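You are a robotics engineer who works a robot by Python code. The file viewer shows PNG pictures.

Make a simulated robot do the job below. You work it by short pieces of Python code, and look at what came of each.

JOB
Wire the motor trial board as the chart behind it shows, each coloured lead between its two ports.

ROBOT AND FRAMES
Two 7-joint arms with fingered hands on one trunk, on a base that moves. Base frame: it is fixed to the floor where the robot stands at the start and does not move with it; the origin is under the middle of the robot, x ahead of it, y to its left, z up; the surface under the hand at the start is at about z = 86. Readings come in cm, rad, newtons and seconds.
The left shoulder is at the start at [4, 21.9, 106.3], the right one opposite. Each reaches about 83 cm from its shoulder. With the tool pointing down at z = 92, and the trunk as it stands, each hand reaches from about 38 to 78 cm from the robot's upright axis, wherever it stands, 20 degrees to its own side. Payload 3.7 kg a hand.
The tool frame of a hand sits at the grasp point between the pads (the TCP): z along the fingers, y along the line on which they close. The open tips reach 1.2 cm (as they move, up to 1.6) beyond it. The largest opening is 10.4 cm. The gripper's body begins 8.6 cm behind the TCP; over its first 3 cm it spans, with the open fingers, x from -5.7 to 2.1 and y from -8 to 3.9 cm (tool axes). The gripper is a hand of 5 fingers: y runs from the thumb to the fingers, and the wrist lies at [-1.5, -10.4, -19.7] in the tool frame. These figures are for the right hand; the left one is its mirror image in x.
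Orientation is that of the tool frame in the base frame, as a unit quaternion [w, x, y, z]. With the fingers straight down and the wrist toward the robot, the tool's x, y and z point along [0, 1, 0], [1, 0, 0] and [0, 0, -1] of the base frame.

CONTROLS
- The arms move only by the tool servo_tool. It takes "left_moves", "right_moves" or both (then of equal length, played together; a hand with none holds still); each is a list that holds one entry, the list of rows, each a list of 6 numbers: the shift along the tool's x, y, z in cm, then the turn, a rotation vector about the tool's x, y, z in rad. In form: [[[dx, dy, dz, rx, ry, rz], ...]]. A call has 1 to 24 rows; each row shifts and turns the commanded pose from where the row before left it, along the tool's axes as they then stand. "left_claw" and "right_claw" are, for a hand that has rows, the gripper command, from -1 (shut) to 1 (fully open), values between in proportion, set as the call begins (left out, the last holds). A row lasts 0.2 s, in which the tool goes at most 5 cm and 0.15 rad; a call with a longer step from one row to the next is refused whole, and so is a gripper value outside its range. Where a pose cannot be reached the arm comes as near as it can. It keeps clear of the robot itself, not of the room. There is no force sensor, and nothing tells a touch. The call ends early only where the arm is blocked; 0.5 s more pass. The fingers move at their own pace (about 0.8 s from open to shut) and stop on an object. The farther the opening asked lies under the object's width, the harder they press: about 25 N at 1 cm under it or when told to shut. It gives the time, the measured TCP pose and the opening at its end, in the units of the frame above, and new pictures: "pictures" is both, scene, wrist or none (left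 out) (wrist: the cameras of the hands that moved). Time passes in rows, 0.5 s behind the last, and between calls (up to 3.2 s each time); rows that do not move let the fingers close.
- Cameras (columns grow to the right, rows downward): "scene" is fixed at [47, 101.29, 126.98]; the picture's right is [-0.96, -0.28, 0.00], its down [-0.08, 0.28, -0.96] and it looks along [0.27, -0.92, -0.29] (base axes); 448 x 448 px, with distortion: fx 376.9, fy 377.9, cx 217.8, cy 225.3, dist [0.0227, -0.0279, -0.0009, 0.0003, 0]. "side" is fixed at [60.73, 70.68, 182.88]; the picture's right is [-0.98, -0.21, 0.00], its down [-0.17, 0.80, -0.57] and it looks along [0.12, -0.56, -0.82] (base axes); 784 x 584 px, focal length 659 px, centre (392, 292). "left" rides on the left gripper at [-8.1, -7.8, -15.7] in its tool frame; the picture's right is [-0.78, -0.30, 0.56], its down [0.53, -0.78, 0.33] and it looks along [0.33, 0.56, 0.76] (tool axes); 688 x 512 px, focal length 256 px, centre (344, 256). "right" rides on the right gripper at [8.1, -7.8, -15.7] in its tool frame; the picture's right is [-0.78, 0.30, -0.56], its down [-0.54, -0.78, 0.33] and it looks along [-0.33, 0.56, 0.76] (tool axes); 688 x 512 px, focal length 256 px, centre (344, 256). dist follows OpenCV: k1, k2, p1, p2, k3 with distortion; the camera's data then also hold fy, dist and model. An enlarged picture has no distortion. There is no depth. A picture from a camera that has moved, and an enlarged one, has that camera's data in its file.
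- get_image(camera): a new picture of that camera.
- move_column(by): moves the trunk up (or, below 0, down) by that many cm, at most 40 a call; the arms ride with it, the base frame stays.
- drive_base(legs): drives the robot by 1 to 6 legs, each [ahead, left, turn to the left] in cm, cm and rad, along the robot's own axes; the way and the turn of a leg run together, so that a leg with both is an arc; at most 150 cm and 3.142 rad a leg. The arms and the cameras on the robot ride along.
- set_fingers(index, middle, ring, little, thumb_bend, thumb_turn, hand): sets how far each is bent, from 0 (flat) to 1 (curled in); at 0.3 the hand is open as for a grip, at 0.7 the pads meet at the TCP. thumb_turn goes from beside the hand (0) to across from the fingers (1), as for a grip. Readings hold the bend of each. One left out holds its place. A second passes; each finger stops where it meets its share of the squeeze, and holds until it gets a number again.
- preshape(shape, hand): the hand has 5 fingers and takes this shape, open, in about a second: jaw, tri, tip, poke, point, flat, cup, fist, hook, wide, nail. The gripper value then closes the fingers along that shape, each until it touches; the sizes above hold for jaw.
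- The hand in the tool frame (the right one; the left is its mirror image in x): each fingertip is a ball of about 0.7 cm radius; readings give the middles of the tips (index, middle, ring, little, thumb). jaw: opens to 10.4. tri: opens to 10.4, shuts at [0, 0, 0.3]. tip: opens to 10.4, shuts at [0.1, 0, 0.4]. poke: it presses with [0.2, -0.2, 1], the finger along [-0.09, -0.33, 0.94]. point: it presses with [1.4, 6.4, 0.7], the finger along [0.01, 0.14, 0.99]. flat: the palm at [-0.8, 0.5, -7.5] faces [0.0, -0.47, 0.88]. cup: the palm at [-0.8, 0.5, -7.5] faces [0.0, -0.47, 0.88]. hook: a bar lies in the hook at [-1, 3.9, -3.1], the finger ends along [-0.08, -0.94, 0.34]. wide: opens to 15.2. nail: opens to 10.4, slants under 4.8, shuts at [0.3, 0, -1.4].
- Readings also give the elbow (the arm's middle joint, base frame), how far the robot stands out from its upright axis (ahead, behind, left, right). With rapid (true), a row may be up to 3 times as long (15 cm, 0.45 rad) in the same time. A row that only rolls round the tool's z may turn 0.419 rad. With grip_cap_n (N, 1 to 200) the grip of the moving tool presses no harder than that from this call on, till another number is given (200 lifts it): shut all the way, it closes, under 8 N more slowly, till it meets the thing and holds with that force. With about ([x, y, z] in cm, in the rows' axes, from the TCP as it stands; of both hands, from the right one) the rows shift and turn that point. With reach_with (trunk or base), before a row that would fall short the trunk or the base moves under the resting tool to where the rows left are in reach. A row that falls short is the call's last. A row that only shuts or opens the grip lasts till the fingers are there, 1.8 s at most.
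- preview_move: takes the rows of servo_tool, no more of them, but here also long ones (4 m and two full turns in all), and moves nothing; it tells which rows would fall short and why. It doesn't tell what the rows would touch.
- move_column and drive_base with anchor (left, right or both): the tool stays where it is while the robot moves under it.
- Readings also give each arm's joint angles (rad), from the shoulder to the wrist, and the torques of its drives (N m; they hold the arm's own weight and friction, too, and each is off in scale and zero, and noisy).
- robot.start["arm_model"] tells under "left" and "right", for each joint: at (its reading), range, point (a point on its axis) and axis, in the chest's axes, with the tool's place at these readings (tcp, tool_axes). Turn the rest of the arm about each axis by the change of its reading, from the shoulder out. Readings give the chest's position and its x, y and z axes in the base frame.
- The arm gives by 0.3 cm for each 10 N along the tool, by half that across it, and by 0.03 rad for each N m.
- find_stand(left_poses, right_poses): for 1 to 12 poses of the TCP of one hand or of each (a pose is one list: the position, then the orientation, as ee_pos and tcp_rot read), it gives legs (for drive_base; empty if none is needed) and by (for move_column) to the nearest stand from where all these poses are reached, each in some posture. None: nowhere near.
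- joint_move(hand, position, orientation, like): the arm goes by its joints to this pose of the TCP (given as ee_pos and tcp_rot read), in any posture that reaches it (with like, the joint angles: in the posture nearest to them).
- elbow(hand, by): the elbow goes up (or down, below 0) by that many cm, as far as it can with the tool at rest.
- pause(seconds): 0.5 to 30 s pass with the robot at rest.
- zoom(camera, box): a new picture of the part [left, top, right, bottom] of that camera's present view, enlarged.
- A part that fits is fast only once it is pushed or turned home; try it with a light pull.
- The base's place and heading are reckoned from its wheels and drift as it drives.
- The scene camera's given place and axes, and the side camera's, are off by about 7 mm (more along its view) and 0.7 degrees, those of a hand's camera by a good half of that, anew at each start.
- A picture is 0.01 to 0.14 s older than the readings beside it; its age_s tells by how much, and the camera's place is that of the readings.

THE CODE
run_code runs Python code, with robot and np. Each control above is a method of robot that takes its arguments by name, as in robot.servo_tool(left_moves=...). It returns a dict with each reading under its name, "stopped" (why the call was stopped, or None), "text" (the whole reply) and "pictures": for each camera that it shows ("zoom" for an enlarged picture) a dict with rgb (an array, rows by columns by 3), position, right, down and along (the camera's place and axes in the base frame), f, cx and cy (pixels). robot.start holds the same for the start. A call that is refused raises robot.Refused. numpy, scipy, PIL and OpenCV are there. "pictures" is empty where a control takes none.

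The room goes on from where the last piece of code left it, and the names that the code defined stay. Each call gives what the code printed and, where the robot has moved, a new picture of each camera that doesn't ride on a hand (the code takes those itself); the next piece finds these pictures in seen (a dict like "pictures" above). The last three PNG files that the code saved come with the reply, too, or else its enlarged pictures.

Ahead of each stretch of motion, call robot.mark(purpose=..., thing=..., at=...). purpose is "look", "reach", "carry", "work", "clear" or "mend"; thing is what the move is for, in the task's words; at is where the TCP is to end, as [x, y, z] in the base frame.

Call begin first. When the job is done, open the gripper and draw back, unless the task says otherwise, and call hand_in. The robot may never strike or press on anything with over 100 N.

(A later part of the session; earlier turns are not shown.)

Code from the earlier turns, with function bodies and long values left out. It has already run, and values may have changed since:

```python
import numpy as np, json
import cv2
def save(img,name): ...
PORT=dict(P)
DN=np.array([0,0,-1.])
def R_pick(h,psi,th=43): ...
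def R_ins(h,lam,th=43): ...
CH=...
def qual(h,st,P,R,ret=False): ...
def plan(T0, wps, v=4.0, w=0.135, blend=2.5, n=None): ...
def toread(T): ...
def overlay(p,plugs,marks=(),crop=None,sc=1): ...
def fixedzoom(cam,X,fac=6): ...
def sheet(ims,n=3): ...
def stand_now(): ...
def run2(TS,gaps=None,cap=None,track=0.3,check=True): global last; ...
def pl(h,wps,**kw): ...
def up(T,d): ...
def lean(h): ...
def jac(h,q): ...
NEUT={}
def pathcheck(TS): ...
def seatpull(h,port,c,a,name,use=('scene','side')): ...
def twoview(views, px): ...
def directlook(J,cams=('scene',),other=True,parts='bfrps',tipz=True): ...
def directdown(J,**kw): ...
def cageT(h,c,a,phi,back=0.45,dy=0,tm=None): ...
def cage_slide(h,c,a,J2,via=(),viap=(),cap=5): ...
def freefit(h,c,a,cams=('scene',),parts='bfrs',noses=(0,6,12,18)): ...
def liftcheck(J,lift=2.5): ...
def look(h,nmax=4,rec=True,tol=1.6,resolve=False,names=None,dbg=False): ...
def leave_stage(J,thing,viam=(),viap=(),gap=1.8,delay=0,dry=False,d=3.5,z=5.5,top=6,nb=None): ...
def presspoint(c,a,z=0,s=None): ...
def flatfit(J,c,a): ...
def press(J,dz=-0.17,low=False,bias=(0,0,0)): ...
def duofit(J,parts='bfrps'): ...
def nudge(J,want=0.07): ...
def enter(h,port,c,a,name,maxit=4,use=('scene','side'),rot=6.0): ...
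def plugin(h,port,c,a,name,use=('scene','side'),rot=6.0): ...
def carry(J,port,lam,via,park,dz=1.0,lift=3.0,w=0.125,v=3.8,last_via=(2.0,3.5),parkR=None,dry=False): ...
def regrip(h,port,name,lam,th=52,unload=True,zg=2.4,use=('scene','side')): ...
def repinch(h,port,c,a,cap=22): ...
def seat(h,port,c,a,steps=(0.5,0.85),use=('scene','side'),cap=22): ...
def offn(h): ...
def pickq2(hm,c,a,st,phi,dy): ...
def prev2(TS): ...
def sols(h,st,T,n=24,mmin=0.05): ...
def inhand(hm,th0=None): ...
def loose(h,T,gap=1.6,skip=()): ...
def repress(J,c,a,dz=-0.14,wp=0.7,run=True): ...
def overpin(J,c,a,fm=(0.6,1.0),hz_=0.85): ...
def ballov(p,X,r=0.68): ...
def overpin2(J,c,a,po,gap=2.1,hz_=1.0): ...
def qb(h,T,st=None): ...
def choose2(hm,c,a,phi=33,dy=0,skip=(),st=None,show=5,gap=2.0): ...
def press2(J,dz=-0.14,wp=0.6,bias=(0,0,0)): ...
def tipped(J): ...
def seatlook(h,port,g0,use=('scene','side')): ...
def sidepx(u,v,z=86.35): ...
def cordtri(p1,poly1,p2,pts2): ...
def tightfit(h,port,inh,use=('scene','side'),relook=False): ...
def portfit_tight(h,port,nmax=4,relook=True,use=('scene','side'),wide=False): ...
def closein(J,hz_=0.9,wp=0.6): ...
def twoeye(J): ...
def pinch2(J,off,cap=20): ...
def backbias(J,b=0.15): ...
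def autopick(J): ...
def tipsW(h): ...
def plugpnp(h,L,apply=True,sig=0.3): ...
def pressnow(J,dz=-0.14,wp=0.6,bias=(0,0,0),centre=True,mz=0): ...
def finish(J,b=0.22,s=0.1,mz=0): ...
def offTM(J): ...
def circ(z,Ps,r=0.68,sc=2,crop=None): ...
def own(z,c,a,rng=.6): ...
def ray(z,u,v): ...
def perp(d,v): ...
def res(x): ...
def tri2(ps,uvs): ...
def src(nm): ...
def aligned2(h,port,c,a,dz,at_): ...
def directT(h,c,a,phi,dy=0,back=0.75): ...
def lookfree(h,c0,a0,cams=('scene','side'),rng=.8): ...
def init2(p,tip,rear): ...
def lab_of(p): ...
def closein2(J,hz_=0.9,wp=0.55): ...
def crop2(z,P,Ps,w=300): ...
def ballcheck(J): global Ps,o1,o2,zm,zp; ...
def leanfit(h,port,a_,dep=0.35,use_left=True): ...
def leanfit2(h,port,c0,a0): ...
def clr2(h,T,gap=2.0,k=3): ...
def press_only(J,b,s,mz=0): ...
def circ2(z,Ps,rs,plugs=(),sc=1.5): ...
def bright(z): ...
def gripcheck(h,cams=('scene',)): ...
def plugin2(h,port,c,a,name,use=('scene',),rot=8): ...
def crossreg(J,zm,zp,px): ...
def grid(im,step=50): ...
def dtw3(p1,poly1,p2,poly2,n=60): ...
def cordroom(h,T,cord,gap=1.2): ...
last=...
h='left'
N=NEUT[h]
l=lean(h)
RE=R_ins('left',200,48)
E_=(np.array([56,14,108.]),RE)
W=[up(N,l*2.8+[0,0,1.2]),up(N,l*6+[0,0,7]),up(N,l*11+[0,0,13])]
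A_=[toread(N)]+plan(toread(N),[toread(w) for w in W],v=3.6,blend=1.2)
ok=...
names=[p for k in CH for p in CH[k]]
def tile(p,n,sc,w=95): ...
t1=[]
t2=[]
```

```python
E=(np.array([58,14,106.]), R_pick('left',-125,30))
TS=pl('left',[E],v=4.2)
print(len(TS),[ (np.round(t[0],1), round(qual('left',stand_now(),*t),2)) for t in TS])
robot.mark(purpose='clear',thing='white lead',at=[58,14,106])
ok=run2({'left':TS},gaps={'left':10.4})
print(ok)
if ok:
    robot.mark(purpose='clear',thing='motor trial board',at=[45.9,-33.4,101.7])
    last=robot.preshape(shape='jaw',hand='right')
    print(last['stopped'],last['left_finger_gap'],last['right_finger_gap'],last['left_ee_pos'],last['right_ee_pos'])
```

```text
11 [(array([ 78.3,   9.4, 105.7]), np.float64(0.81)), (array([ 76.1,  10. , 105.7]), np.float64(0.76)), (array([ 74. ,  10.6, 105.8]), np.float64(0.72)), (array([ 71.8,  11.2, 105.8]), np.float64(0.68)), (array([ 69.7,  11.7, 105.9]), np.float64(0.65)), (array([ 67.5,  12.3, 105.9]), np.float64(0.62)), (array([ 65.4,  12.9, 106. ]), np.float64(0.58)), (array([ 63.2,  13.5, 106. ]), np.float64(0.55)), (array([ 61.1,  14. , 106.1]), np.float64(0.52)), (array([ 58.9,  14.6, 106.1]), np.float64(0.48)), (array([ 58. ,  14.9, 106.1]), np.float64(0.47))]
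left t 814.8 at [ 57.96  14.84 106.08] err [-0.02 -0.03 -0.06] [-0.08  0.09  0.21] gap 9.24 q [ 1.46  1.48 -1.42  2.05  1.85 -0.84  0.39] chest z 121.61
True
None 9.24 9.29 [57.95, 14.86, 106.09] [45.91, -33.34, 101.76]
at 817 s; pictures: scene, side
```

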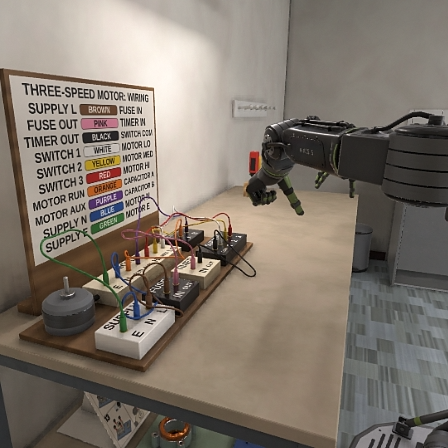

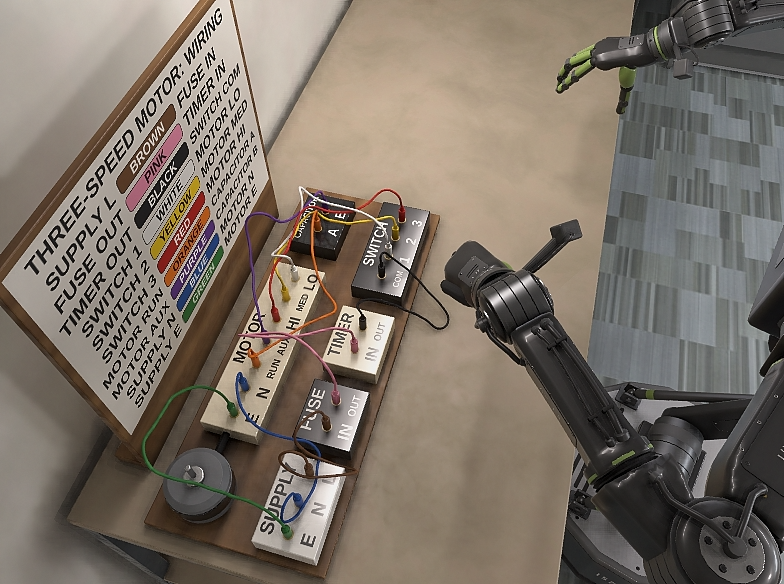

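```python
z1=robot.zoom(camera='side',box=[220,170,460,350])
z2=robot.zoom(camera='side',box=[150,320,440,560])
z3=robot.zoom(camera='scene',box=[70,185,270,365])
```

```text
at 820 s; pictures: 4046_zoom.png, 4047_zoom.png, 4048_zoom.png
```

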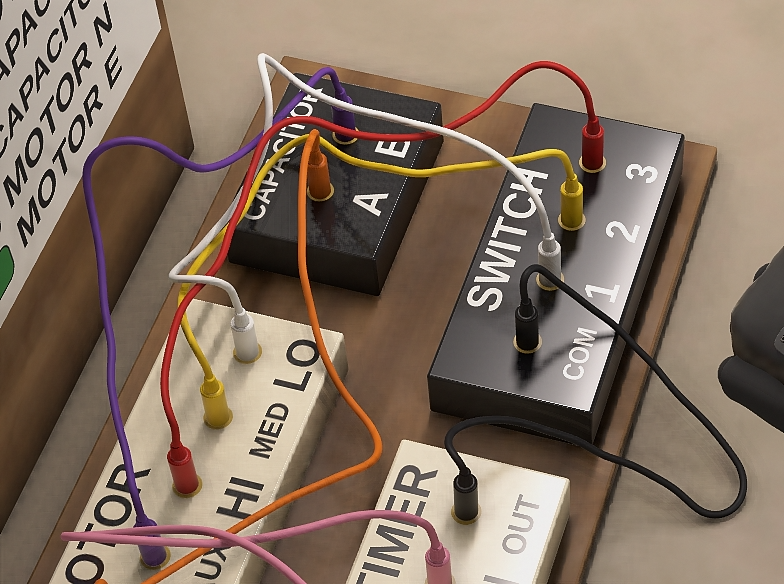

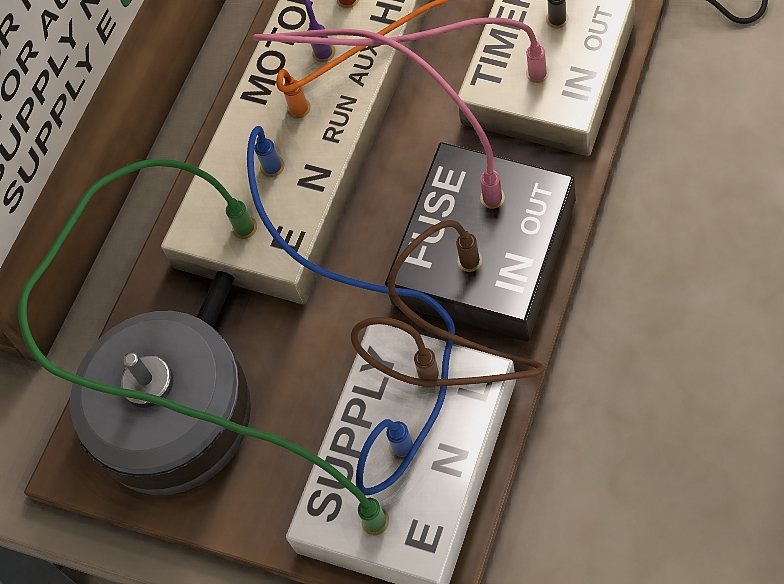

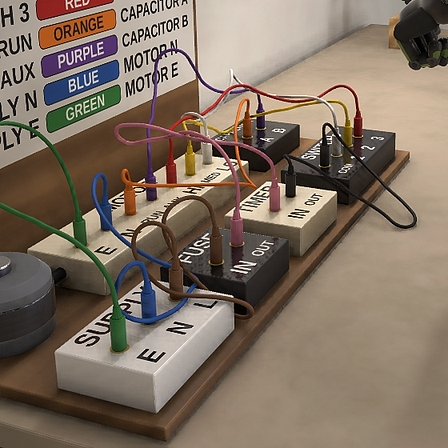

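Request:
hand_in()

```text
Handed in.
```

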